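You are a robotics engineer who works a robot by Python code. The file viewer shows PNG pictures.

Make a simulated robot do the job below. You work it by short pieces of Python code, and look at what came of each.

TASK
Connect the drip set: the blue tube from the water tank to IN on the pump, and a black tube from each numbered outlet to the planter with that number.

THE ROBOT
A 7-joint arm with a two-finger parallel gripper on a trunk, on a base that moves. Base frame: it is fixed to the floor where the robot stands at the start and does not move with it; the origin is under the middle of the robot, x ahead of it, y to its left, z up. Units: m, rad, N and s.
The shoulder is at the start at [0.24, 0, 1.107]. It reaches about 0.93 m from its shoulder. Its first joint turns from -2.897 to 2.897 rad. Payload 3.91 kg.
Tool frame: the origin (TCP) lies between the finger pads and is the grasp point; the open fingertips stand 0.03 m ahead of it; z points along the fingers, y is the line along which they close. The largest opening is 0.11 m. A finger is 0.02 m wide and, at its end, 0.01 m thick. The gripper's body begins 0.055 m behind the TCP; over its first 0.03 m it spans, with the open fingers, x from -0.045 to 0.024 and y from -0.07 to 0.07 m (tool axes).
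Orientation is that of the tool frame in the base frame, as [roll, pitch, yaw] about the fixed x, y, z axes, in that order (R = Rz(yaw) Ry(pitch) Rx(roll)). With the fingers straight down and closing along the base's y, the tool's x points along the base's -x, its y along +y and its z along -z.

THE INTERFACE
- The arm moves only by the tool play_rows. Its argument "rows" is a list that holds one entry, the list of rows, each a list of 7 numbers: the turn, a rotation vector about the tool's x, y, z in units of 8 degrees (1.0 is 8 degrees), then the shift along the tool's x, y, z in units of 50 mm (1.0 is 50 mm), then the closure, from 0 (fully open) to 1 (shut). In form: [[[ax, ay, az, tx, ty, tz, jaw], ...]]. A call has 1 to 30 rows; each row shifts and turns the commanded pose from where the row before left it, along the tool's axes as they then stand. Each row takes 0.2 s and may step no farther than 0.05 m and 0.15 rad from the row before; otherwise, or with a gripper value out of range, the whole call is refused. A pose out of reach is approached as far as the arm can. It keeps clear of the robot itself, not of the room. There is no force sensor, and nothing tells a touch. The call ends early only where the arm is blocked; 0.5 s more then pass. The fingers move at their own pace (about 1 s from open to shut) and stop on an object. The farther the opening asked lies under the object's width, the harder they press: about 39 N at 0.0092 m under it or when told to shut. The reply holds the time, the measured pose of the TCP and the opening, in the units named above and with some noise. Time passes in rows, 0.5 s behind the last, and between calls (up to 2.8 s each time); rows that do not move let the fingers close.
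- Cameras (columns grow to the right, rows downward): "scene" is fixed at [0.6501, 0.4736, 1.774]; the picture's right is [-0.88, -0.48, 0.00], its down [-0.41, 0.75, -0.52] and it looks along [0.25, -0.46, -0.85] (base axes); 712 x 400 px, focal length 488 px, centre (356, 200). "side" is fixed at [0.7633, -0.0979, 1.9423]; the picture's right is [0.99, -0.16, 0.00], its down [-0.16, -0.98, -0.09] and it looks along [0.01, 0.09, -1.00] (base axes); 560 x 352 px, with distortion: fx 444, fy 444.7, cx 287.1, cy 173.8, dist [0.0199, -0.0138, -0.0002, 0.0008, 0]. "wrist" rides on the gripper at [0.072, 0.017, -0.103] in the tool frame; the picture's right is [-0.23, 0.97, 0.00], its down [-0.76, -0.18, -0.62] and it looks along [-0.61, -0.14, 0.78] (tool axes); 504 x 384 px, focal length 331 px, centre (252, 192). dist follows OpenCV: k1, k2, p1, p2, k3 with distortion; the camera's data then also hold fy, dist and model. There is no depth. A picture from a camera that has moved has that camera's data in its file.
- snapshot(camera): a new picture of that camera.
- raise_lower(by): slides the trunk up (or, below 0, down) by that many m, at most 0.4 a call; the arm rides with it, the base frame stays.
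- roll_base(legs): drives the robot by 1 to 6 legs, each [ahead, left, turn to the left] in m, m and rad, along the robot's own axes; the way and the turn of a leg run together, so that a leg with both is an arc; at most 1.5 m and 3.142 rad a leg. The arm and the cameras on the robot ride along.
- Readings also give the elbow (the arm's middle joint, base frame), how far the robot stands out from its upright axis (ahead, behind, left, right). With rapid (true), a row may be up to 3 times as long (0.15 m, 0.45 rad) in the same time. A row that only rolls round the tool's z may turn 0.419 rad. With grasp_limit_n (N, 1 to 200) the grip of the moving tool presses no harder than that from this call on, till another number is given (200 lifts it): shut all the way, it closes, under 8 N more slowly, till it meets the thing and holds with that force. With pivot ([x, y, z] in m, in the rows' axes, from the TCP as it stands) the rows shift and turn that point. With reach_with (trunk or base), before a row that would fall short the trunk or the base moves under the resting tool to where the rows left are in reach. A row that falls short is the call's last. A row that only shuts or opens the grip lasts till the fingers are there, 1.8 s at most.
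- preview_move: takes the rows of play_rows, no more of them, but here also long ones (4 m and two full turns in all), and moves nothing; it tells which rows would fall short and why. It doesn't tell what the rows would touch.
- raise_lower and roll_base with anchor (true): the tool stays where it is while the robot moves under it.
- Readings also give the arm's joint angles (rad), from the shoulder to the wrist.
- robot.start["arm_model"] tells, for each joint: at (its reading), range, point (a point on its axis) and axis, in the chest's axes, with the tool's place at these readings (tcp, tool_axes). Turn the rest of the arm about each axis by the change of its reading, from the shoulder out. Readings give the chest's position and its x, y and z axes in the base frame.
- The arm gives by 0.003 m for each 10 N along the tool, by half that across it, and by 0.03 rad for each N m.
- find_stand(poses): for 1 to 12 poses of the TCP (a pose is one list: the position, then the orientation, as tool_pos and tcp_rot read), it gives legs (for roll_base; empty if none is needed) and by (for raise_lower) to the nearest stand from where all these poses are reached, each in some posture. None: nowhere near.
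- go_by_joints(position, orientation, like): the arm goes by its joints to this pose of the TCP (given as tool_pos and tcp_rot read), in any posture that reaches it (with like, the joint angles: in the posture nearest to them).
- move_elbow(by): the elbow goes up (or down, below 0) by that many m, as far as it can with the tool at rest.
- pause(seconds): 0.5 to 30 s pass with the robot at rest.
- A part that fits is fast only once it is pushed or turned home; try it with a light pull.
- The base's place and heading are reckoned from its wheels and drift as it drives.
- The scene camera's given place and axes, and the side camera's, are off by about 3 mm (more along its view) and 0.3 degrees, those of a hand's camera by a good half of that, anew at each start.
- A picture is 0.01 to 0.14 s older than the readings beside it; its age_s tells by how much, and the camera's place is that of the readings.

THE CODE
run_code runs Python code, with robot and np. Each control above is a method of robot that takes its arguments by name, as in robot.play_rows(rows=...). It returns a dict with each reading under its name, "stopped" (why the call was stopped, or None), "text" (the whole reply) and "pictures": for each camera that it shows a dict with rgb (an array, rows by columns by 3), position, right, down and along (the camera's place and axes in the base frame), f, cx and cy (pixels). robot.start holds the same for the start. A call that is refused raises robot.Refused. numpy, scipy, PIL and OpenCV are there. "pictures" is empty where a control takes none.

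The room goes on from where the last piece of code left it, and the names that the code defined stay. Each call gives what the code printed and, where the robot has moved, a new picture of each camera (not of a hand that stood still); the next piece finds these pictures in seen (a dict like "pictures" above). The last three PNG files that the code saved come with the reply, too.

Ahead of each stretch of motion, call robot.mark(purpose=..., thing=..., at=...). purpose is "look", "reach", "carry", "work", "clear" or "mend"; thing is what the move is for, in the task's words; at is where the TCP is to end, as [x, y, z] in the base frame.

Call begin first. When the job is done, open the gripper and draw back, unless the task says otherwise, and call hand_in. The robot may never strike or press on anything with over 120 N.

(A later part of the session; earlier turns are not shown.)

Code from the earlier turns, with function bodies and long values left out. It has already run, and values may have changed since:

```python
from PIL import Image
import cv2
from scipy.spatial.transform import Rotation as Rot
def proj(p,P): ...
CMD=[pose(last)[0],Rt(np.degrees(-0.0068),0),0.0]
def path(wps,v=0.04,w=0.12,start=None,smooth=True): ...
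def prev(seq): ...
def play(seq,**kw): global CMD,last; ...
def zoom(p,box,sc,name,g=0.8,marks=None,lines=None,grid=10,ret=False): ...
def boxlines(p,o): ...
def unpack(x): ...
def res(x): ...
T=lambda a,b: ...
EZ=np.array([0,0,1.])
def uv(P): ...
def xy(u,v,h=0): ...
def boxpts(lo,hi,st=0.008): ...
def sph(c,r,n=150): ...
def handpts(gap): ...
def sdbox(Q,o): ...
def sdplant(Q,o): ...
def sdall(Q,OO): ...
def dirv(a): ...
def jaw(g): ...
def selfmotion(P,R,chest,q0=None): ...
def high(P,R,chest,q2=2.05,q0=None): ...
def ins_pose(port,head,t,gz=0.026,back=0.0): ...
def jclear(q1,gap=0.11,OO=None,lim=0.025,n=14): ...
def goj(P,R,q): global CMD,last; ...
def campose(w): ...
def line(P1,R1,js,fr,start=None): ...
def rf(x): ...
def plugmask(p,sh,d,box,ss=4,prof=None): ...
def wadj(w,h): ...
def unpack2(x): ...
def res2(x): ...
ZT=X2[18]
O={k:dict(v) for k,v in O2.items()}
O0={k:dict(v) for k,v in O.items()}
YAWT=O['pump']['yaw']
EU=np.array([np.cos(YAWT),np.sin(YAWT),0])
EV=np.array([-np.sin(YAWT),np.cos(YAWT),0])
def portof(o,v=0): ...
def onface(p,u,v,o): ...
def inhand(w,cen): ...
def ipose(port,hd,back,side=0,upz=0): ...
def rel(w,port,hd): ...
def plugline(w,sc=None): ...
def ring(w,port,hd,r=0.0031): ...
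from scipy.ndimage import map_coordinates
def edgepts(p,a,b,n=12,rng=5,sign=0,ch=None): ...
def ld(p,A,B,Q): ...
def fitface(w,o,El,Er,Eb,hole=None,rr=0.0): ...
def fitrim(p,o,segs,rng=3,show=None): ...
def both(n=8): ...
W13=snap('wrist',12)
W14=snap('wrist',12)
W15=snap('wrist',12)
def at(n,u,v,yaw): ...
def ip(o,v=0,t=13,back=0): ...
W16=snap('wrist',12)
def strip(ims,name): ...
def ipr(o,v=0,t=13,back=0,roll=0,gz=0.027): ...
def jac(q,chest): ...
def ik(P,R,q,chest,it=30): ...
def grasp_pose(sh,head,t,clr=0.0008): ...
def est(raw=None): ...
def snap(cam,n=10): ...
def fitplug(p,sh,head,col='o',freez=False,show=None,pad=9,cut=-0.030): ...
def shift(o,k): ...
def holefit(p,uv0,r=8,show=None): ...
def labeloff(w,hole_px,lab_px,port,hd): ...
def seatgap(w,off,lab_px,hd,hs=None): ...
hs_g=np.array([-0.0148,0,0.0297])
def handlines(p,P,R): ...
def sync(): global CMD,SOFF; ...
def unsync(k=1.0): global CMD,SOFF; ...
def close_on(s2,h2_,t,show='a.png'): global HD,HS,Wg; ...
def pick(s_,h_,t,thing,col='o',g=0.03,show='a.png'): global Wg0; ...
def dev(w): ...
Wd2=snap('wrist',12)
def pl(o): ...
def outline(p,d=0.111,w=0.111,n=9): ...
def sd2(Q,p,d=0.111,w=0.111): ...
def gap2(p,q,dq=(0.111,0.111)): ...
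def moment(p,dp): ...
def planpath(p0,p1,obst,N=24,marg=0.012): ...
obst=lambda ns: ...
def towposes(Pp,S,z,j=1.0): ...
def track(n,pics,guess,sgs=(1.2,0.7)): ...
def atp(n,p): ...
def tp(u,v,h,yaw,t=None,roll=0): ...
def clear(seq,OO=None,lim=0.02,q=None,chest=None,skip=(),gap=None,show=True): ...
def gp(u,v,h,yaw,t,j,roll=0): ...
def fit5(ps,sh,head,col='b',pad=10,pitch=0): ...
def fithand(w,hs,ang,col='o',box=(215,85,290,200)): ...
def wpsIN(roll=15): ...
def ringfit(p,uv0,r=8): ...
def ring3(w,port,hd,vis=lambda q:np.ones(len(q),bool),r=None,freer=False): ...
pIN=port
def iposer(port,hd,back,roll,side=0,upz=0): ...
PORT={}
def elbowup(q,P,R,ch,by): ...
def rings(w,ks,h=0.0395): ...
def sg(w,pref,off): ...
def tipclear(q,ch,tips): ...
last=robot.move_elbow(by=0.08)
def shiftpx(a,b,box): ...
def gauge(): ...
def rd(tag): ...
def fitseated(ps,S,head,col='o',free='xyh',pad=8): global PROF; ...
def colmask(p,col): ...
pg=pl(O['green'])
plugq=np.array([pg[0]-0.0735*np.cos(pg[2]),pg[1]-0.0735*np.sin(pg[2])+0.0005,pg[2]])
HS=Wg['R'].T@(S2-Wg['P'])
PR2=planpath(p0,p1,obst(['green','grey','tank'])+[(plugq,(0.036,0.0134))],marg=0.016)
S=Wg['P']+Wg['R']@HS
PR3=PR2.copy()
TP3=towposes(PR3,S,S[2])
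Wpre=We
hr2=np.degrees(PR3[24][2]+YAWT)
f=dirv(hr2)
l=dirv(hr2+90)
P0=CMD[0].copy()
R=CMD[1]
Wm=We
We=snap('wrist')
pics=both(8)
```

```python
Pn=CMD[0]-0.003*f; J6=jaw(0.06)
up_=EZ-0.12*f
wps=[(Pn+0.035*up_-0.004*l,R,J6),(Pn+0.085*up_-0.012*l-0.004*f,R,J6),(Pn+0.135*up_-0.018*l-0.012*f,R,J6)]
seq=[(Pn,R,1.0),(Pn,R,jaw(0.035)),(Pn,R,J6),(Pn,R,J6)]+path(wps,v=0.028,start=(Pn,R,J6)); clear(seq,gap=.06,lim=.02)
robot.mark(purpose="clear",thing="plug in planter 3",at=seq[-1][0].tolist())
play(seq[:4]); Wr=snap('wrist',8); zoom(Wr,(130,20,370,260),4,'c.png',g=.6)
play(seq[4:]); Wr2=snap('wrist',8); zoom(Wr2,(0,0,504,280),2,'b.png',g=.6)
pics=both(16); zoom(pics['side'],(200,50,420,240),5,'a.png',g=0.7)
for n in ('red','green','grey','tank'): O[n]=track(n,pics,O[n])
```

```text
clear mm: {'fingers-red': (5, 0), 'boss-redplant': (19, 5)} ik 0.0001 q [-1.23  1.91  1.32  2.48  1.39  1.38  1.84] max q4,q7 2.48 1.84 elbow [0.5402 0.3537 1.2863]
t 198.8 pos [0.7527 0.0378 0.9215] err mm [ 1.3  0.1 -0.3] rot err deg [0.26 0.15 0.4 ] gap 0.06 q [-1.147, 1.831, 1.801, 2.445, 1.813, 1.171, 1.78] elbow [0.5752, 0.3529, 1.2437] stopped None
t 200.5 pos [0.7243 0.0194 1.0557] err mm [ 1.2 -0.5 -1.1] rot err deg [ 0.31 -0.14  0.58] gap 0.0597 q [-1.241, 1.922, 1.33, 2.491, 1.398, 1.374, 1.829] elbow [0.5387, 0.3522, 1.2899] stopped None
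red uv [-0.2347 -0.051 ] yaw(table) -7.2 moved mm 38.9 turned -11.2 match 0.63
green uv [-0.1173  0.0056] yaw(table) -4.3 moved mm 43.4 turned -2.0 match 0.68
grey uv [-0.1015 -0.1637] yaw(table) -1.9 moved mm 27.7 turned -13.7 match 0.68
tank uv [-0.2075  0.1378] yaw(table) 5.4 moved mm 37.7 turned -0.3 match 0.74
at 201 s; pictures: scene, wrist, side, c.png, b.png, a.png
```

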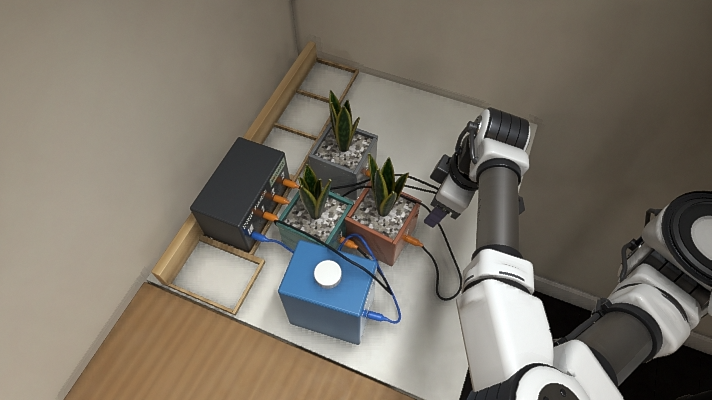

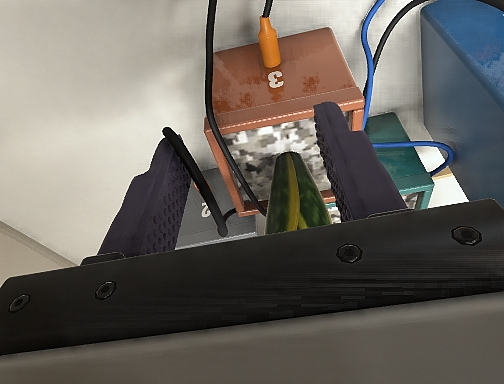

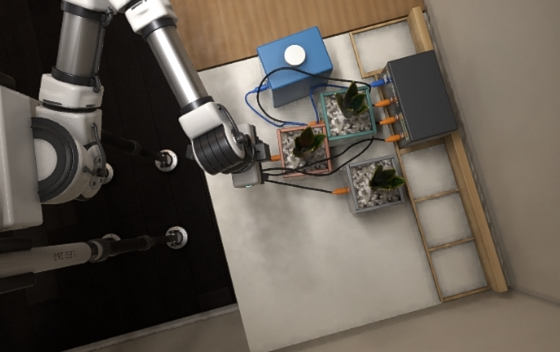

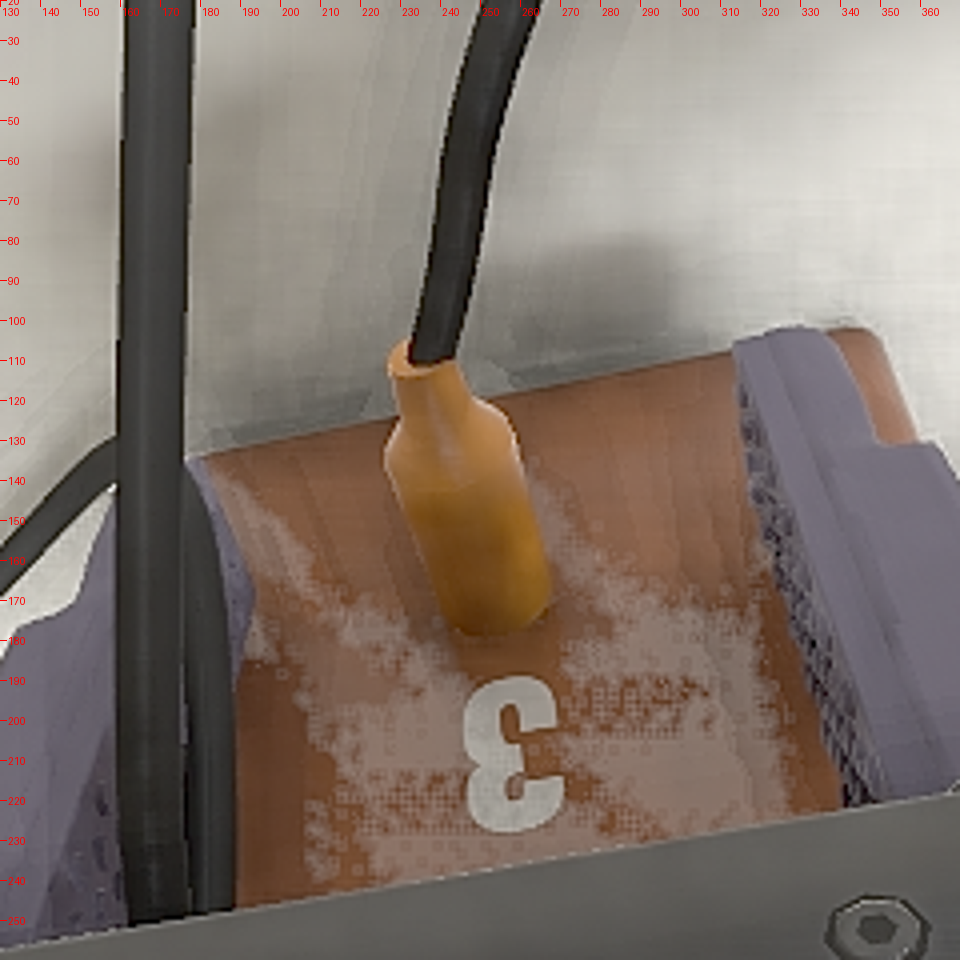

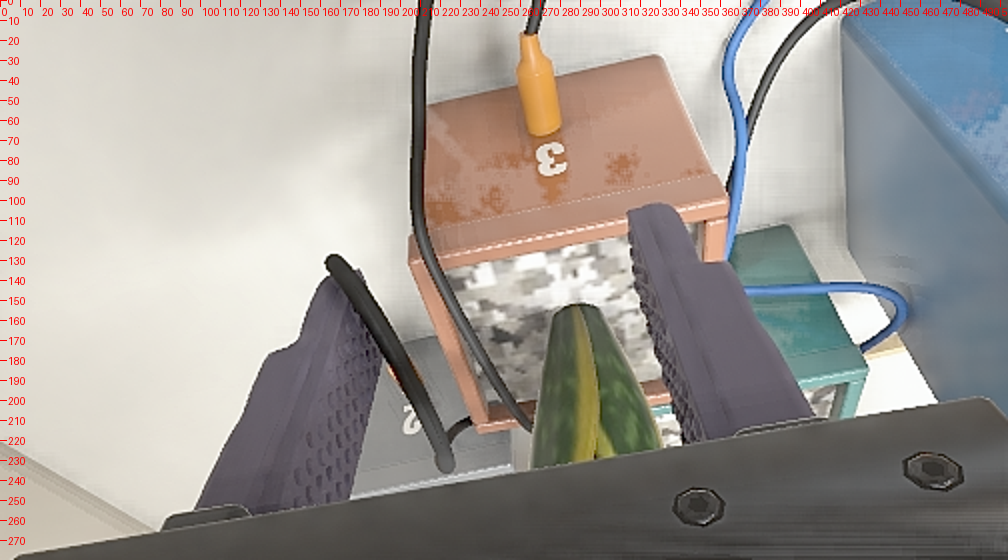

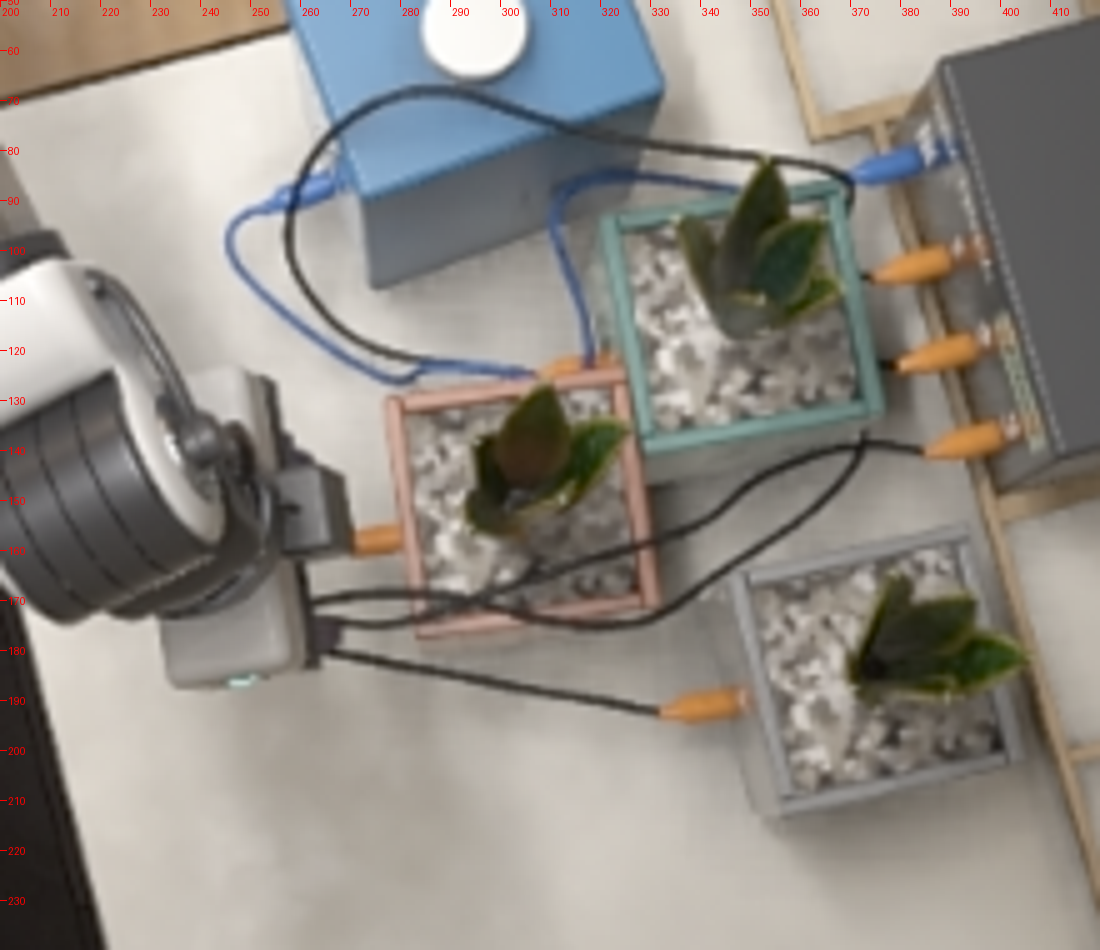

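```python
zoom(Wr2,(120,90,260,260),6,'a.png',g=.5); zoom(pics['scene'],(340,140,480,260),7,'b.png',g=.6)
P,R=CMD[0].copy(),CMD[1]; tipR=P+R@[0.0098,-0.035,0.03]; print(uv(tipR),uv(P))
for d1,d2 in [((0.03,-0.035,0.005),(0.04,-0.065,0.05)),((0.02,-0.04,0.0),(0.045,-0.075,0.045))]:
    wps=[(P+d1[0]*EU+d1[1]*EV+d1[2]*EZ,R,J6),(P+d2[0]*EU+d2[1]*EV+d2[2]*EZ,R,J6)]
    seq=path(wps,v=0.02); clear(seq,gap=.06,lim=.03)
    T_=xy(-0.191,-0.161,0.04); print([round(1e3*np.linalg.norm(s[0]+R@[0.0098,-0.035,0.03]-T_)) for s in [CMD]+seq])
```

```text
[-0.3466 -0.0905  0.1672] [-0.3401 -0.056   0.1987]
clear mm: {'boss-redplant': (9, 1), 'rail-redplant': (14, 2), 'fingers-redplant': (13, 4)} ik 0.0001 q [-0.96  1.91  1.27  2.27  1.34  1.53  1.78] max q4,q7 2.45 1.83 elbow [0.6162 0.3046 1.2893]
[213, 203, 190, 185, 191, 203, 212]
clear mm: {'boss-redplant': (19, 1), 'rail-redplant': (17, 3), 'fingers-redplant': (15, 5)} ik 0.0001 q [-0.92  1.91  1.29  2.25  1.36  1.52  1.77] max q4,q7 2.46 1.81 elbow [0.626  0.2965 1.288 ]
[213, 205, 193, 185, 188, 198, 205]
at 201 s; pictures: a.png, b.png
```

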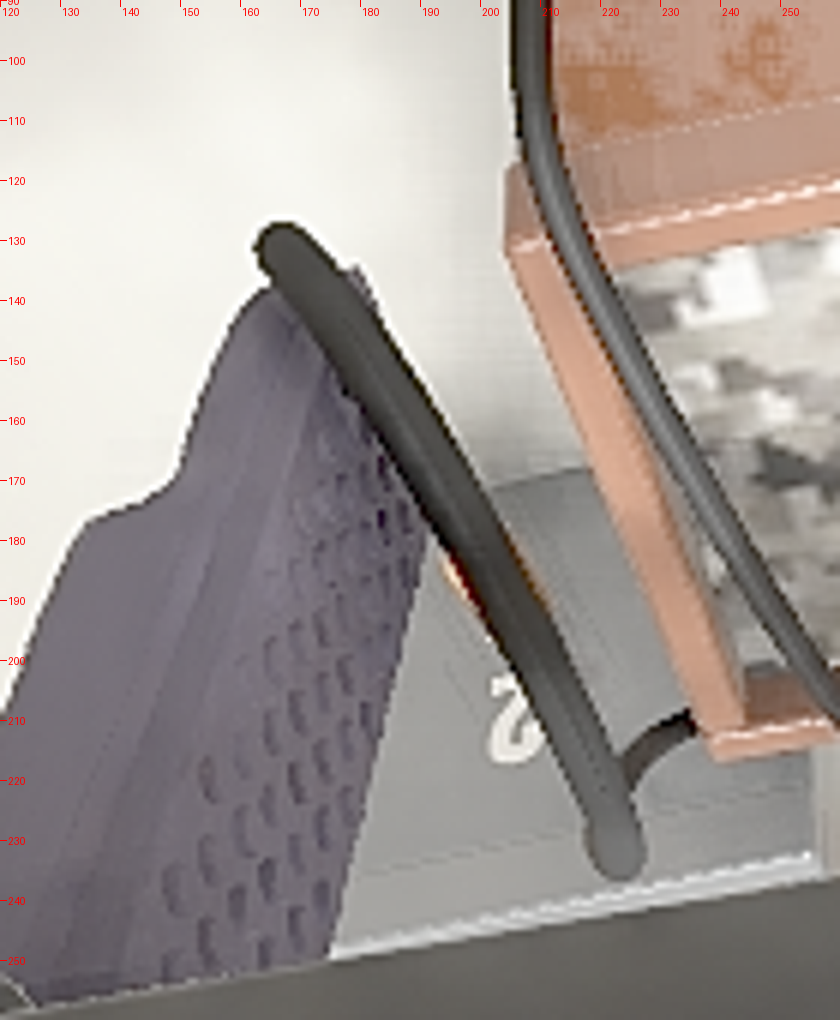

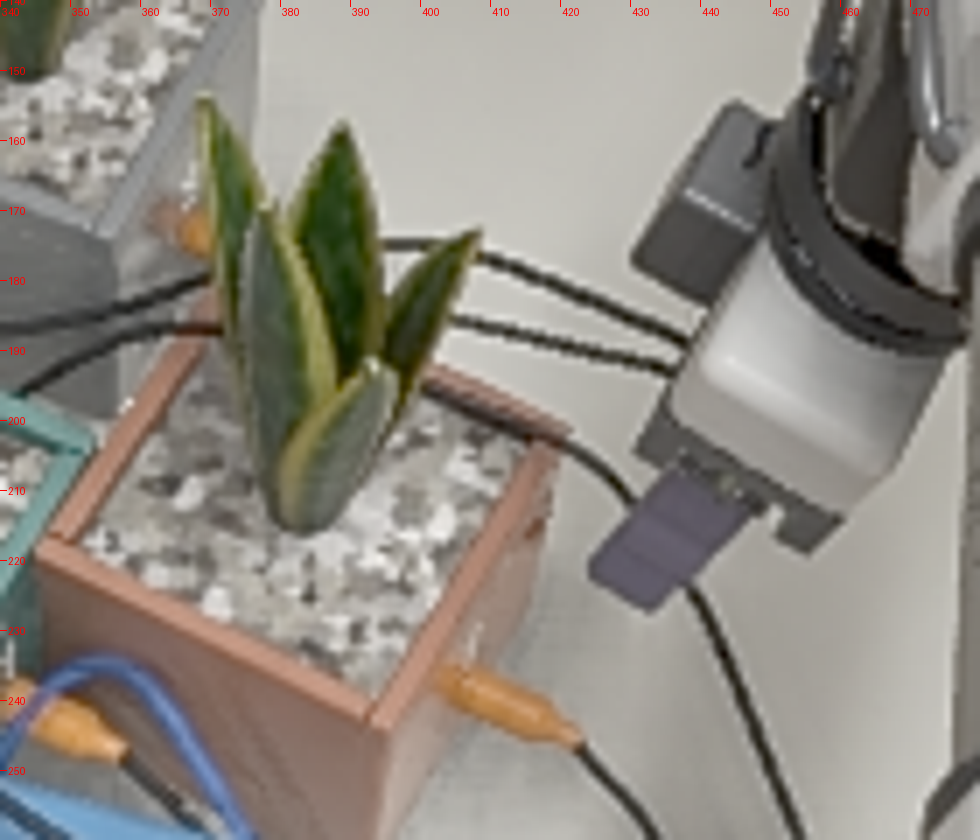

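```python
R2=Rot.from_euler('z',np.radians(10)).as_matrix()@R
wps=[(P+0.018*EU-0.058*EV-0.012*EZ,R2,J6)]
seq=path(wps,v=0.018); clear(seq,gap=.06,lim=.03); print([round(1e3*np.linalg.norm(s[0]+s[1]@[0.0098,-0.035,0.03]-T_)) for s in [CMD]+seq])
robot.mark(purpose="mend",thing="free the finger from planter 2's tube",at=seq[-1][0].tolist())
play(seq); Wm=snap('wrist',8); zoom(Wm,(40,0,400,280),3,'b.png',g=.5)
pics=both(8); zoom(pics['side'],(220,110,420,260),5,'a.png',g=0.7); zoom(pics['scene'],(340,120,500,260),6,'c.png',g=.6)
```

```text
clear mm: {'boss-redplant': (25, 1)} ik 0.0001 q [-0.96  1.9   1.41  2.39  1.46  1.44  1.51] max q4,q7 2.48 1.79 elbow [0.6183 0.3063 1.2821]
[213, 207, 196, 186, 179, 175]
t 202.0 pos [ 0.7451 -0.0351  1.0442] err mm [-1.7  0.9 -0.6] rot err deg [-0.03 -0.03  0.3 ] gap 0.0595 q [-0.974, 1.887, 1.407, 2.395, 1.466, 1.461, 1.508] elbow [0.6194, 0.3066, 1.2767] stopped None
at 202 s; pictures: scene, wrist, side, b.png, a.png, c.png
```

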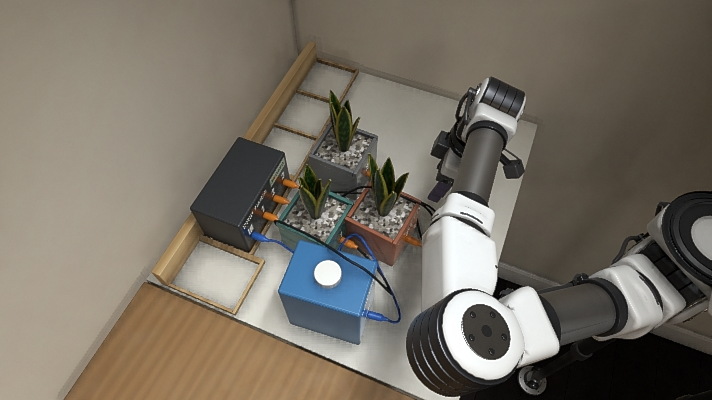

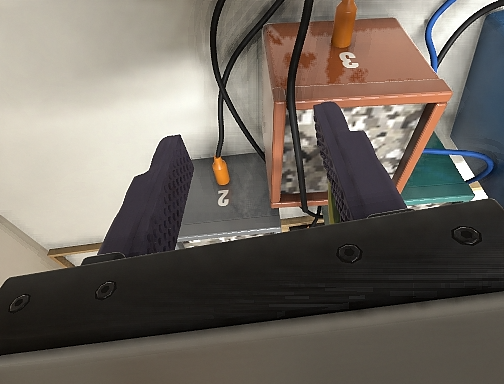

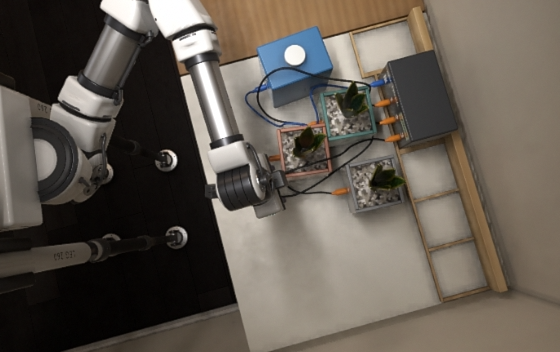

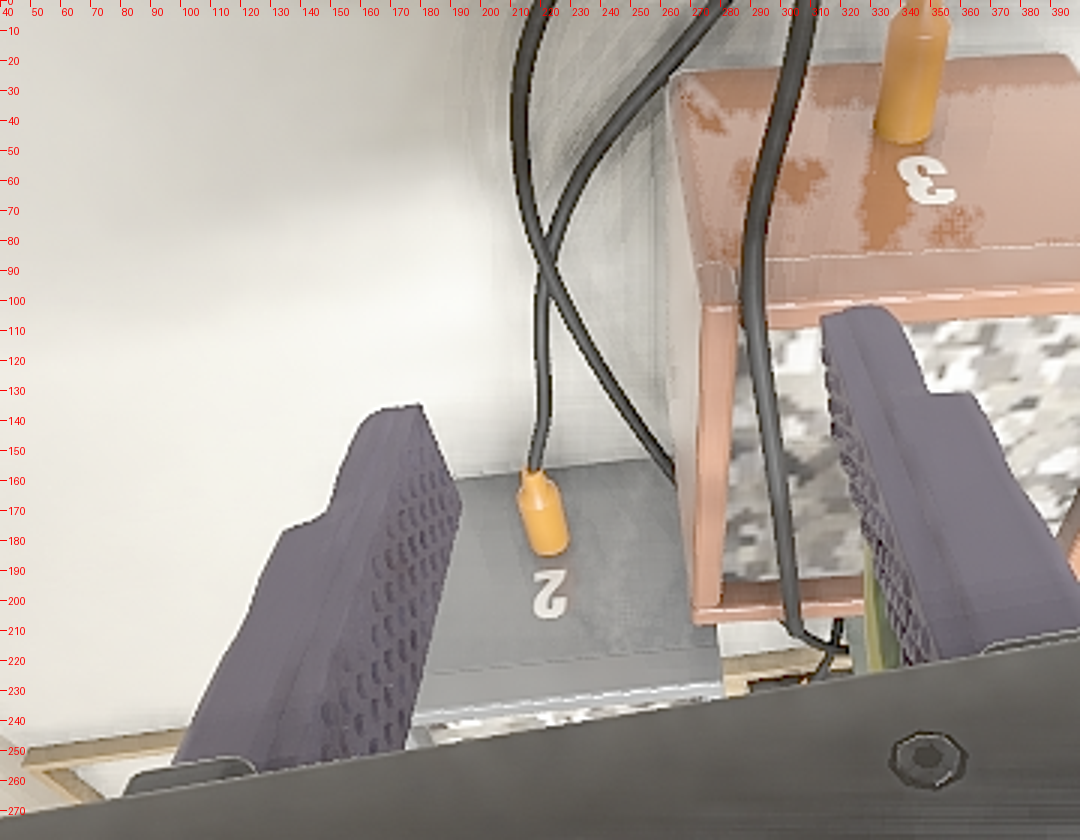

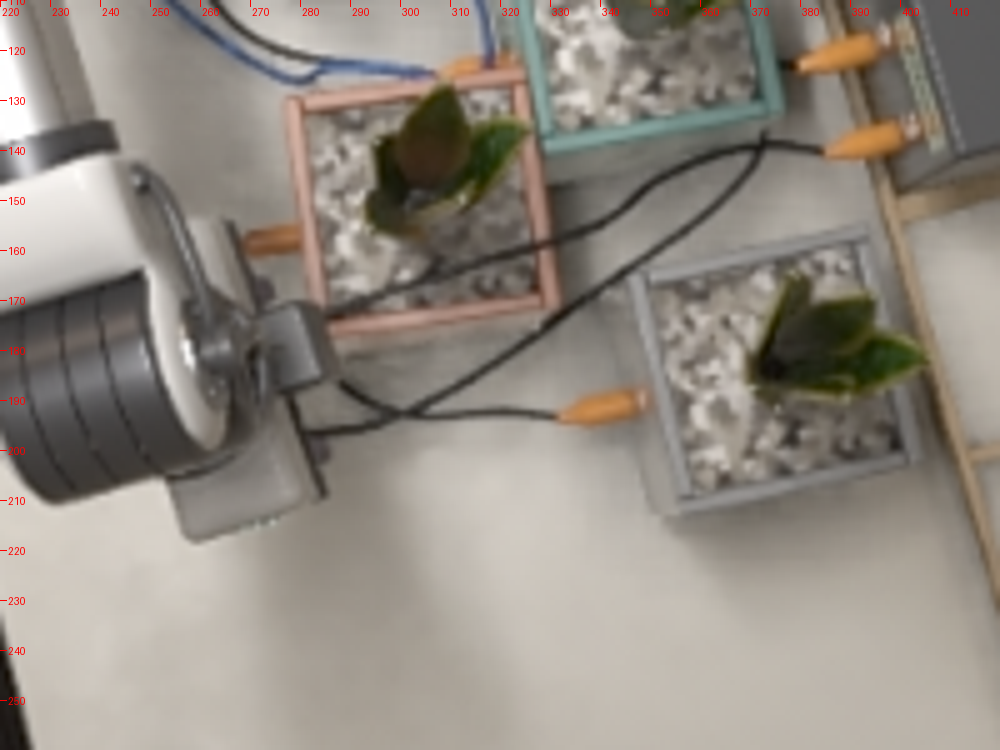

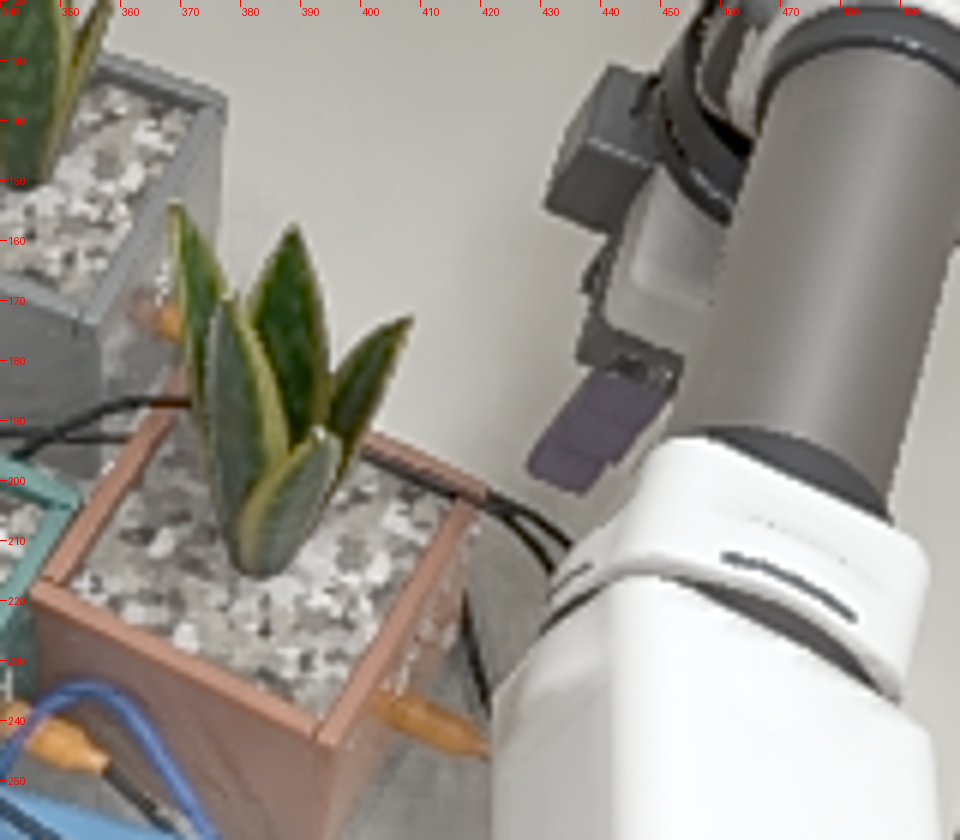

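```python
Wm=snap('wrist',24); pics=both(32); O['grey']=track('grey',pics,O['grey'])
def gapmeas(w,port,hd_,hL=None,col='o',lat=0.0,show=None):
    """edges along the line through the plug's top and the label above it; returns label height (if hL is None) or the axial gap"""
    f_=dirv(hd_); l_=dirv(hd_+90); x=np.asarray(w['rgb'],float)
    hs=np.arange(0.0,0.020,0.00005); prof=[]
    for dl in (-0.0007,0,0.0007):
        q=proj(w,port+(lat+dl)*l_+np.outer(hs,EZ)); prof.append(np.stack([map_coordinates(x[...,k],[q[:,1]-.5,q[:,0]-.5],order=3) for k in range(3)],1))
    pr=np.mean(prof,0); ch_=pr[:,0]-pr[:,2] if col=='o' else pr[:,2]-pr[:,0]; lum=pr.mean(1)
    return hs,ch_,lum,pr
import matplotlib
```

```text
grey uv [-0.1016 -0.1636] yaw(table) -1.9 moved mm 27.6 turned -13.8 match 0.67
Traceback (most recent call last):
  File "code170", line 10, in <module>
    import matplotlib
ModuleNotFoundError: No module named 'matplotlib'
at 202 s; pictures: none, as the robot has not moved
```

```python
def rectify(w,port,hd_,sc=24,hw=0.011,h0=-0.004,h1=0.034):
    l_=dirv(hd_+90); a=np.arange(-hw,hw,1e-3/sc); h=np.arange(h1,h0,-1e-3/sc); A_,H_=np.meshgrid(a,h)
    q=proj(w,port-A_[...,None]*l_+H_[...,None]*EZ); x=np.asarray(w['rgb'],np.float32)
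    return cv2.remap(x,(q[...,0]-.5).astype(np.float32),(q[...,1]-.5).astype(np.float32),cv2.INTER_CUBIC)
def edges(w,port,hd_,col='o',lat=0.0):
    hs,ch_,lum,pr=gapmeas(w,port,hd_,col=col,lat=lat)
    i=np.argmin(np.gradient(ch_)[60:220])+60; a,b=ch_[max(i-45,0):i-25].mean(),ch_[i+30:i+50].mean()
    i2=i-25+np.argmax(ch_[i-25:]<(a+b)/2); bl=pr[:,2] if col=='o' else pr[:,0]
    j=np.argmax(np.gradient(bl)[i2+50:])+i2+50; c,d=bl[j-45:j-25].mean(),bl[j+25:j+45].mean() if j+45<len(bl) else bl[-10:].mean()
    j2=j-25+np.argmax(bl[j-25:]>(c+d)/2)
    d_=port-w['position']; tan=-d_[2]/(d_@dirv(hd_))
    return hs[i2]*1e3,hs[j2]*1e3,tan
hgy=np.degrees(O['grey']['yaw']); pgy=portof(shift(O['grey'],-0.002))
Sy,hy,c_,ln_=fitseated([Wm],pgy,hgy,free='xy'); print(uv(Sy),uv(pgy),c_)
print('now',edges(Wm,Sy,hgy))
ims=[rectify(Wm,Sy,hgy)]
for nm,w_ in (('13',W13),('14',W14),('15',W15),('16',W16)):
    S_=w_['P']+w_['R']@hs_g; h_=np.degrees(np.arctan2(-w_['R'][1,0],-w_['R'][0,0])); print(nm,edges(w_,S_,h_,lat=-0.001))
    if nm in('13','16'): ims.append(rectify(w_,S_,h_))
Image.fromarray(np.clip(255*(np.clip(np.hstack(ims),0,255)/255)**.6,0,255).astype(np.uint8)).resize((1188,684)).save('a.png')
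```

```text
[-0.1583 -0.1594  0.0395] [-0.1579 -0.1617  0.0395] 19.8993083723678
now (np.float64(6.15), np.float64(13.100000000000001), np.float64(0.8783260511509307))
13 (np.float64(6.1000000000000005), np.float64(13.05), np.float64(0.9807704367310136))
14 (np.float64(6.050000000000001), np.float64(13.4), np.float64(0.9529423344663855))
15 (np.float64(6.050000000000001), np.float64(13.65), np.float64(0.9516596529783576))
16 (np.float64(6.050000000000001), np.float64(13.600000000000001), np.float64(0.9694811834246927))
at 202 s; pictures: a.png
```

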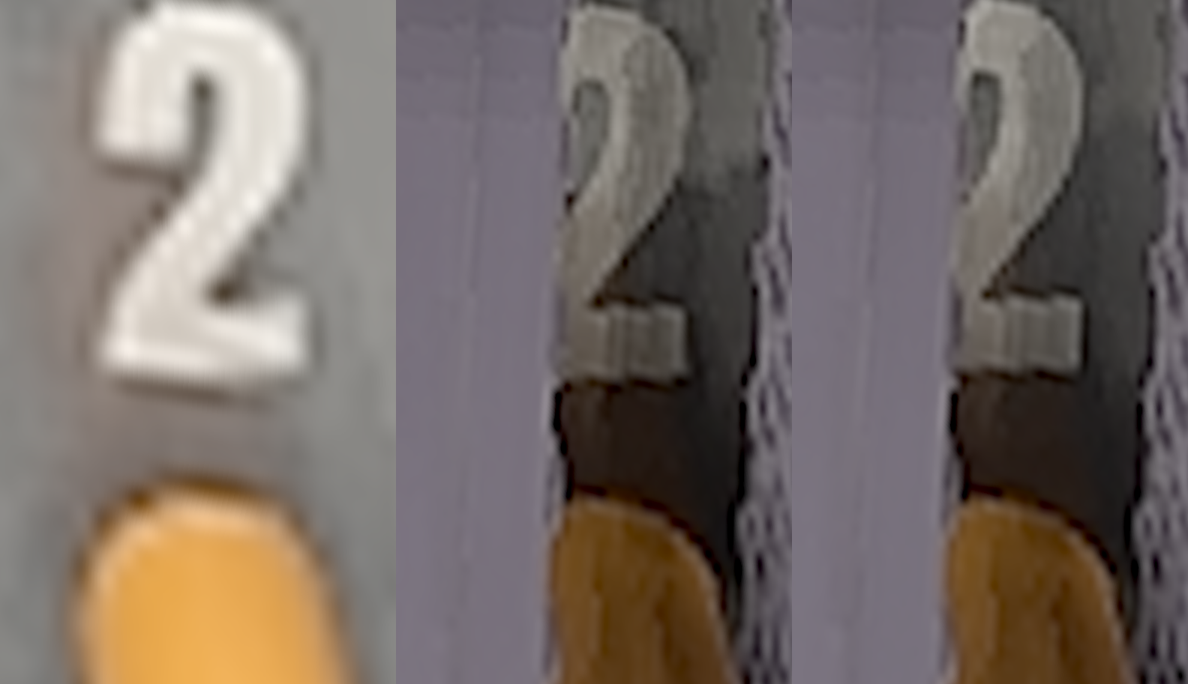

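```python
print(np.degrees(YAWT), ZT)
print(last['joint angles'], last['chest position'], last['elbow'])
P0,R0,j0=CMD
print(uv(P0))
for (du,dv,dz) in [(-0.07,-0.06,0.15),(-0.09,-0.06,0.15),(-0.09,-0.03,0.15),(-0.1,0.0,0.15)]:
    P1=P0+du*EU+dv*EV+dz*EZ
    Pm=P0+0.35*du*EU+0.35*dv*EV+0.45*dz*EZ
    seq=path([(Pm,R0,0.35),(P1,R0,0.0)],v=0.04)
    print(P1); clear(seq,lim=0.04); prev(seq)
pics=both(8)
Image.fromarray(np.asarray(pics['side']['rgb']).astype(np.uint8)).resize((1120,704),Image.BICUBIC).save('s.png')
Image.fromarray(np.asarray(pics['scene']['rgb']).astype(np.uint8)).resize((1424,800),Image.BICUBIC).save('c.png')
```

```text
5.693721320462188 0.8581557837246108
[-0.974, 1.887, 1.407, 2.395, 1.466, 1.461, 1.508] [0.2956, 0.0484, 1.1601] [0.6194, 0.3066, 1.2767]
[-0.3221 -0.114   0.1867]
[ 0.683  -0.1027  1.1948]
clear mm: {} ik 0.0001 q [-0.72  1.96  0.98  2.26  1.11  1.8   1.3 ] max q4,q7 2.38 1.5 elbow [0.66   0.2414 1.3139]
5 rows: every row is in reach
[ 0.6631 -0.1047  1.1948]
clear mm: {'boss-redplant': (40, 0)} ik 0.0002 q [-0.7   1.95  0.94  2.29  1.08  1.81  1.24] max q4,q7 2.39 1.5 elbow [0.6636 0.237  1.3132]
6 rows: every row is in reach
[ 0.6602 -0.0748  1.1948]
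clear mm: {} ik 0.0002 q [-0.82  1.95  0.9   2.34  1.05  1.8   1.3 ] max q4,q7 2.39 1.5 elbow [0.6378 0.2691 1.3133]
5 rows: every row is in reach
[ 0.6472 -0.0459  1.1948]
clear mm: {'boss-redplant': (38, 0)} ik 0.0002 q [-0.93  1.93  0.83  2.39  1.01  1.8   1.34] max q4,q7 2.41 1.51 elbow [0.6127 0.2972 1.3077]
6 rows: every row is in reach
at 202 s; pictures: scene, wrist, side, s.png, c.png
```

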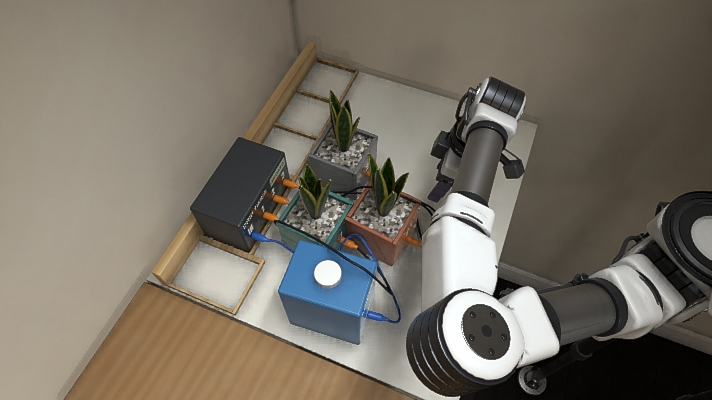

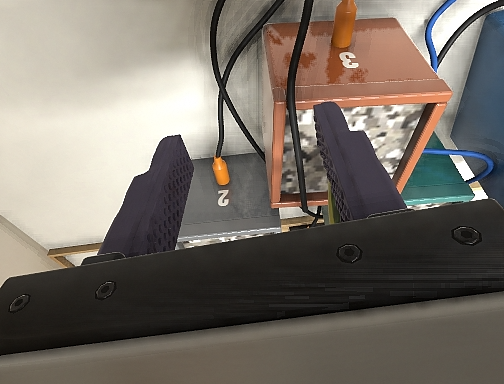

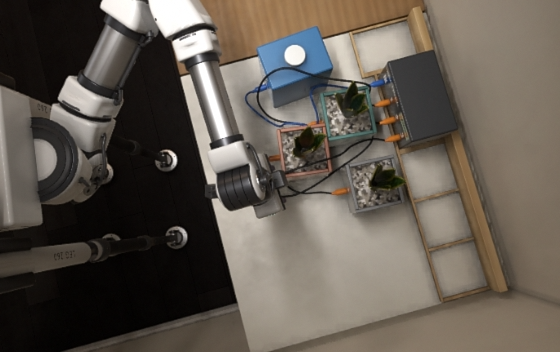

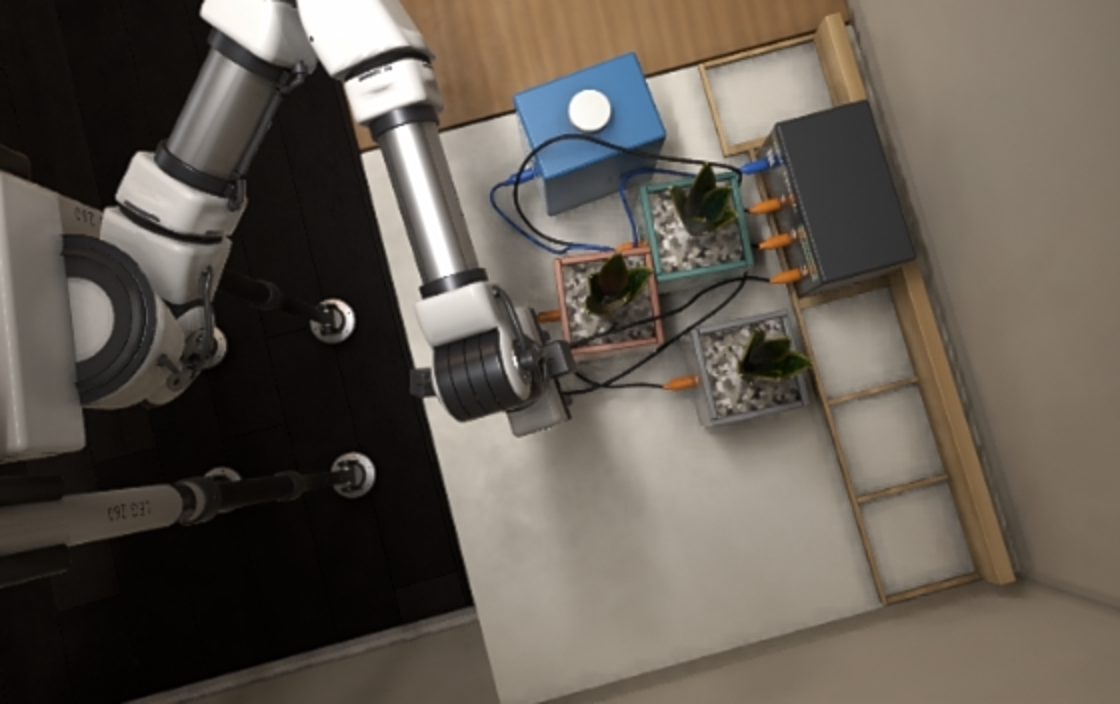

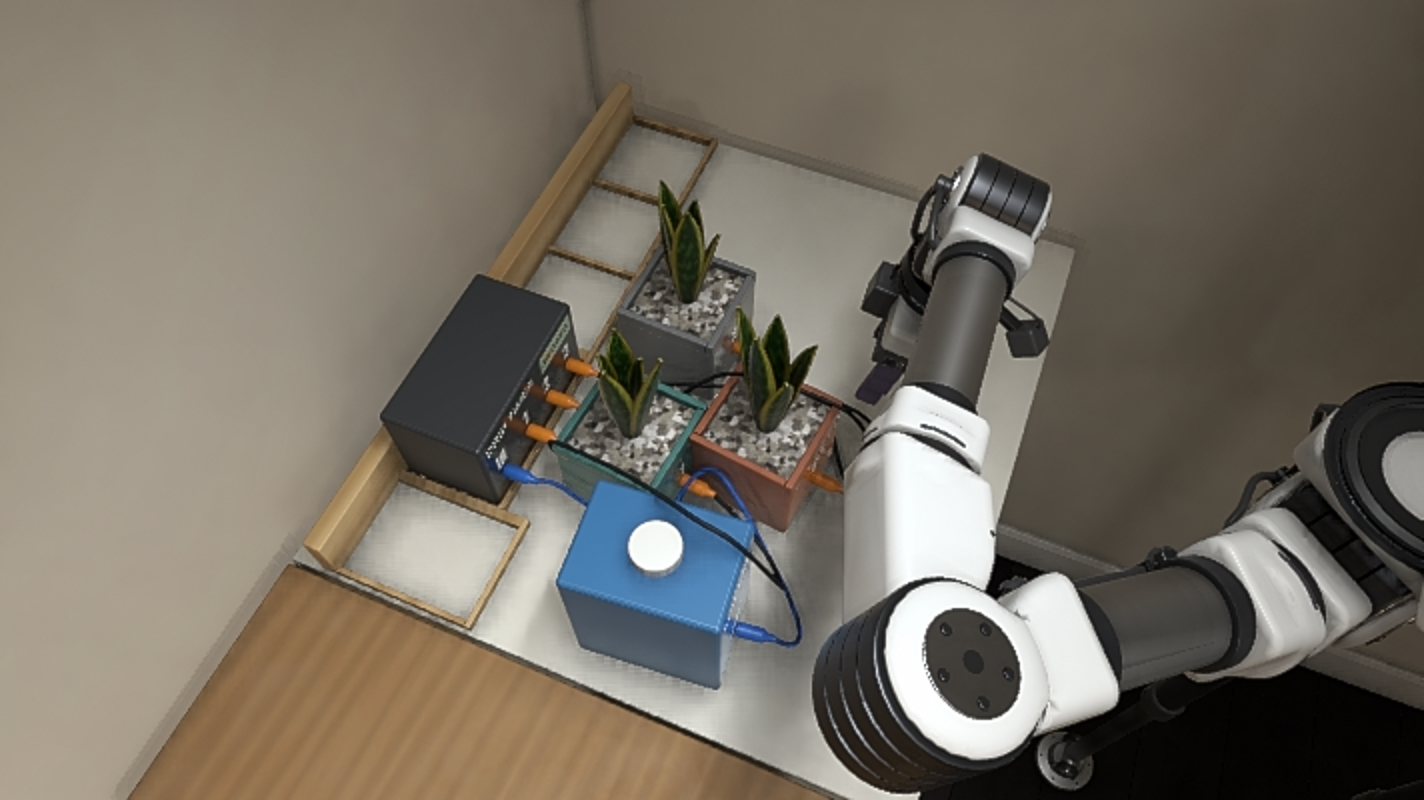

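```python
print(PORT, pIN)
pics=both(16)
L=[];L2=[]
for k in (1,2,3):
    S=np.array(PORT[k])
    for hd in (0,):
        try:
            s,h,c,ls=fitseated([pics['side'],pics['scene']],S,np.degrees(YAWT),'o','xy')
            print(k,uv(S),uv(s),np.round((uv(s)-uv(S))*1e3,1),h,c); L+=ls
        except Exception as e: print(e)
zoom(pics['side'],(360,65,420,155),10,'z1.png',lines=L)
zoom(pics['scene'],(240,165,320,250),10,'z2.png')
```

```text
{1: array([1.0505, 0.1284, 0.8972]), 2: array([1.0549, 0.0843, 0.8972]), 3: array([1.0592, 0.0401, 0.8972])} [1.0447 0.1785 0.8972]
1 [-0.0036  0.0194  0.039 ] [-0.0017  0.0177  0.039 ] [ 1.9 -1.7  0. ] 5.693721320462188 26.79095220621883
2 [-0.0036 -0.0249  0.039 ] [-0.0013 -0.0269  0.039 ] [ 2.3 -2.   0. ] 5.693721320462188 45.69669017544443
3 [-0.0037 -0.0693  0.039 ] [-0.0017 -0.0708  0.039 ] [ 1.9 -1.6  0. ] 5.693721320462188 51.589664723586694
at 202 s; pictures: z1.png, z2.png
```

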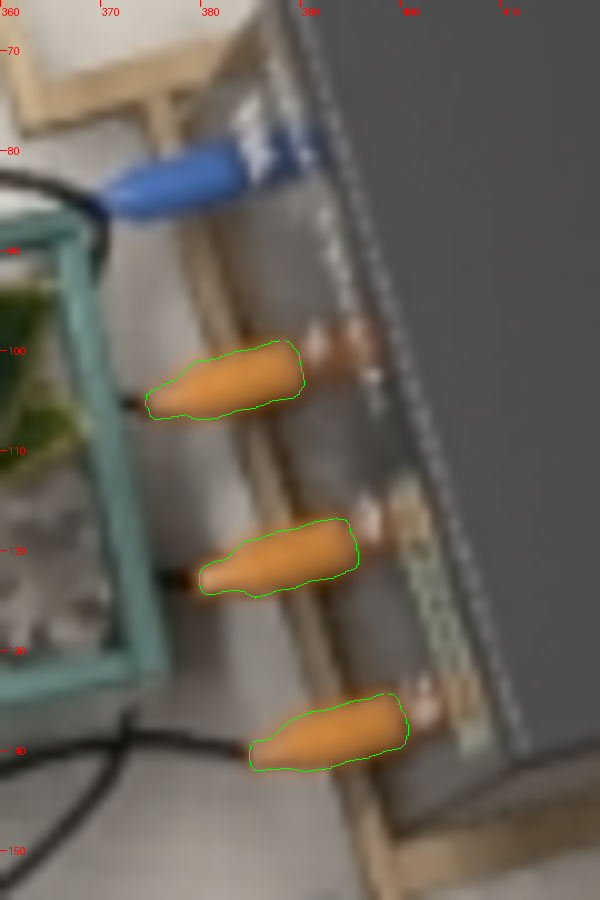

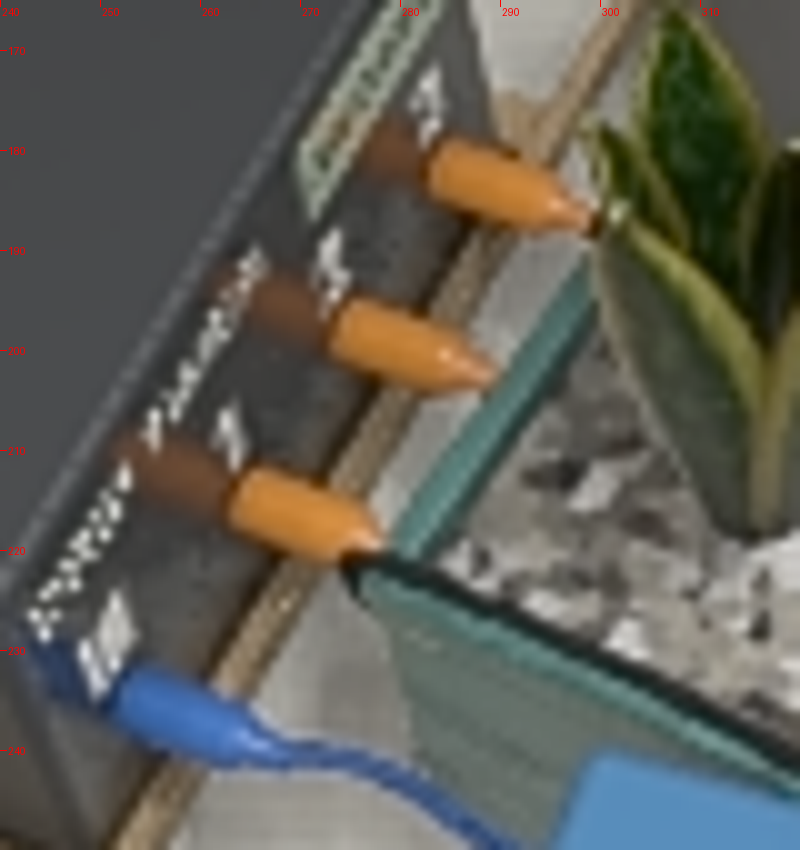

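```python
P0,R0,j0=CMD
du,dv,dz=-0.08,-0.06,0.15
P1=P0+du*EU+dv*EV+dz*EZ
Pm=P0+0.35*du*EU+0.35*dv*EV+0.45*dz*EZ
seq=path([(Pm,R0,0.35),(P1,R0,0.0)],v=0.04)
clear(seq,lim=0.04)
robot.mark(purpose="clear",thing="drip set",at=[float(x) for x in P1])
play(seq)
pics=both(12)
for n in O0:
    if n in ('green','red','grey','tank'): O[n]=track(n,pics,O[n])
Image.fromarray(np.asarray(pics['side']['rgb']).astype(np.uint8)).crop((200,10,480,240)).resize((1120,920),Image.BICUBIC).save('s.png')
Image.fromarray(np.asarray(pics['scene']['rgb']).astype(np.uint8)).crop((170,70,500,360)).resize((1320,1160),Image.BICUBIC).save('c.png')
```

```text
clear mm: {'boss-redplant': (39, 0)} ik 0.0002 q [-0.71  1.95  0.96  2.27  1.1   1.81  1.27] max q4,q7 2.38 1.5 elbow [0.6629 0.239  1.312 ]
t 203.6 pos [ 0.6708 -0.1056  1.1966] err mm [-2.3 -1.9  1.8] rot err deg [ 0.07 -0.19  0.2 ] gap 0.1099 q [-0.759, 2.018, 0.97, 2.274, 1.07, 1.751, 1.297] elbow [0.6447, 0.2442, 1.3332] stopped None
tank uv [-0.2076  0.1378] yaw(table) 5.5 moved mm 37.6 turned -0.3 match 0.73
green uv [-0.1173  0.0056] yaw(table) -4.3 moved mm 43.4 turned -2.0 match 0.68
red uv [-0.2347 -0.0511] yaw(table) -7.2 moved mm 39.0 turned -11.2 match 0.65
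grey uv [-0.1017 -0.1636] yaw(table) -1.9 moved mm 27.6 turned -13.7 match 0.67
at 204 s; pictures: scene, wrist, side, s.png, c.png
```

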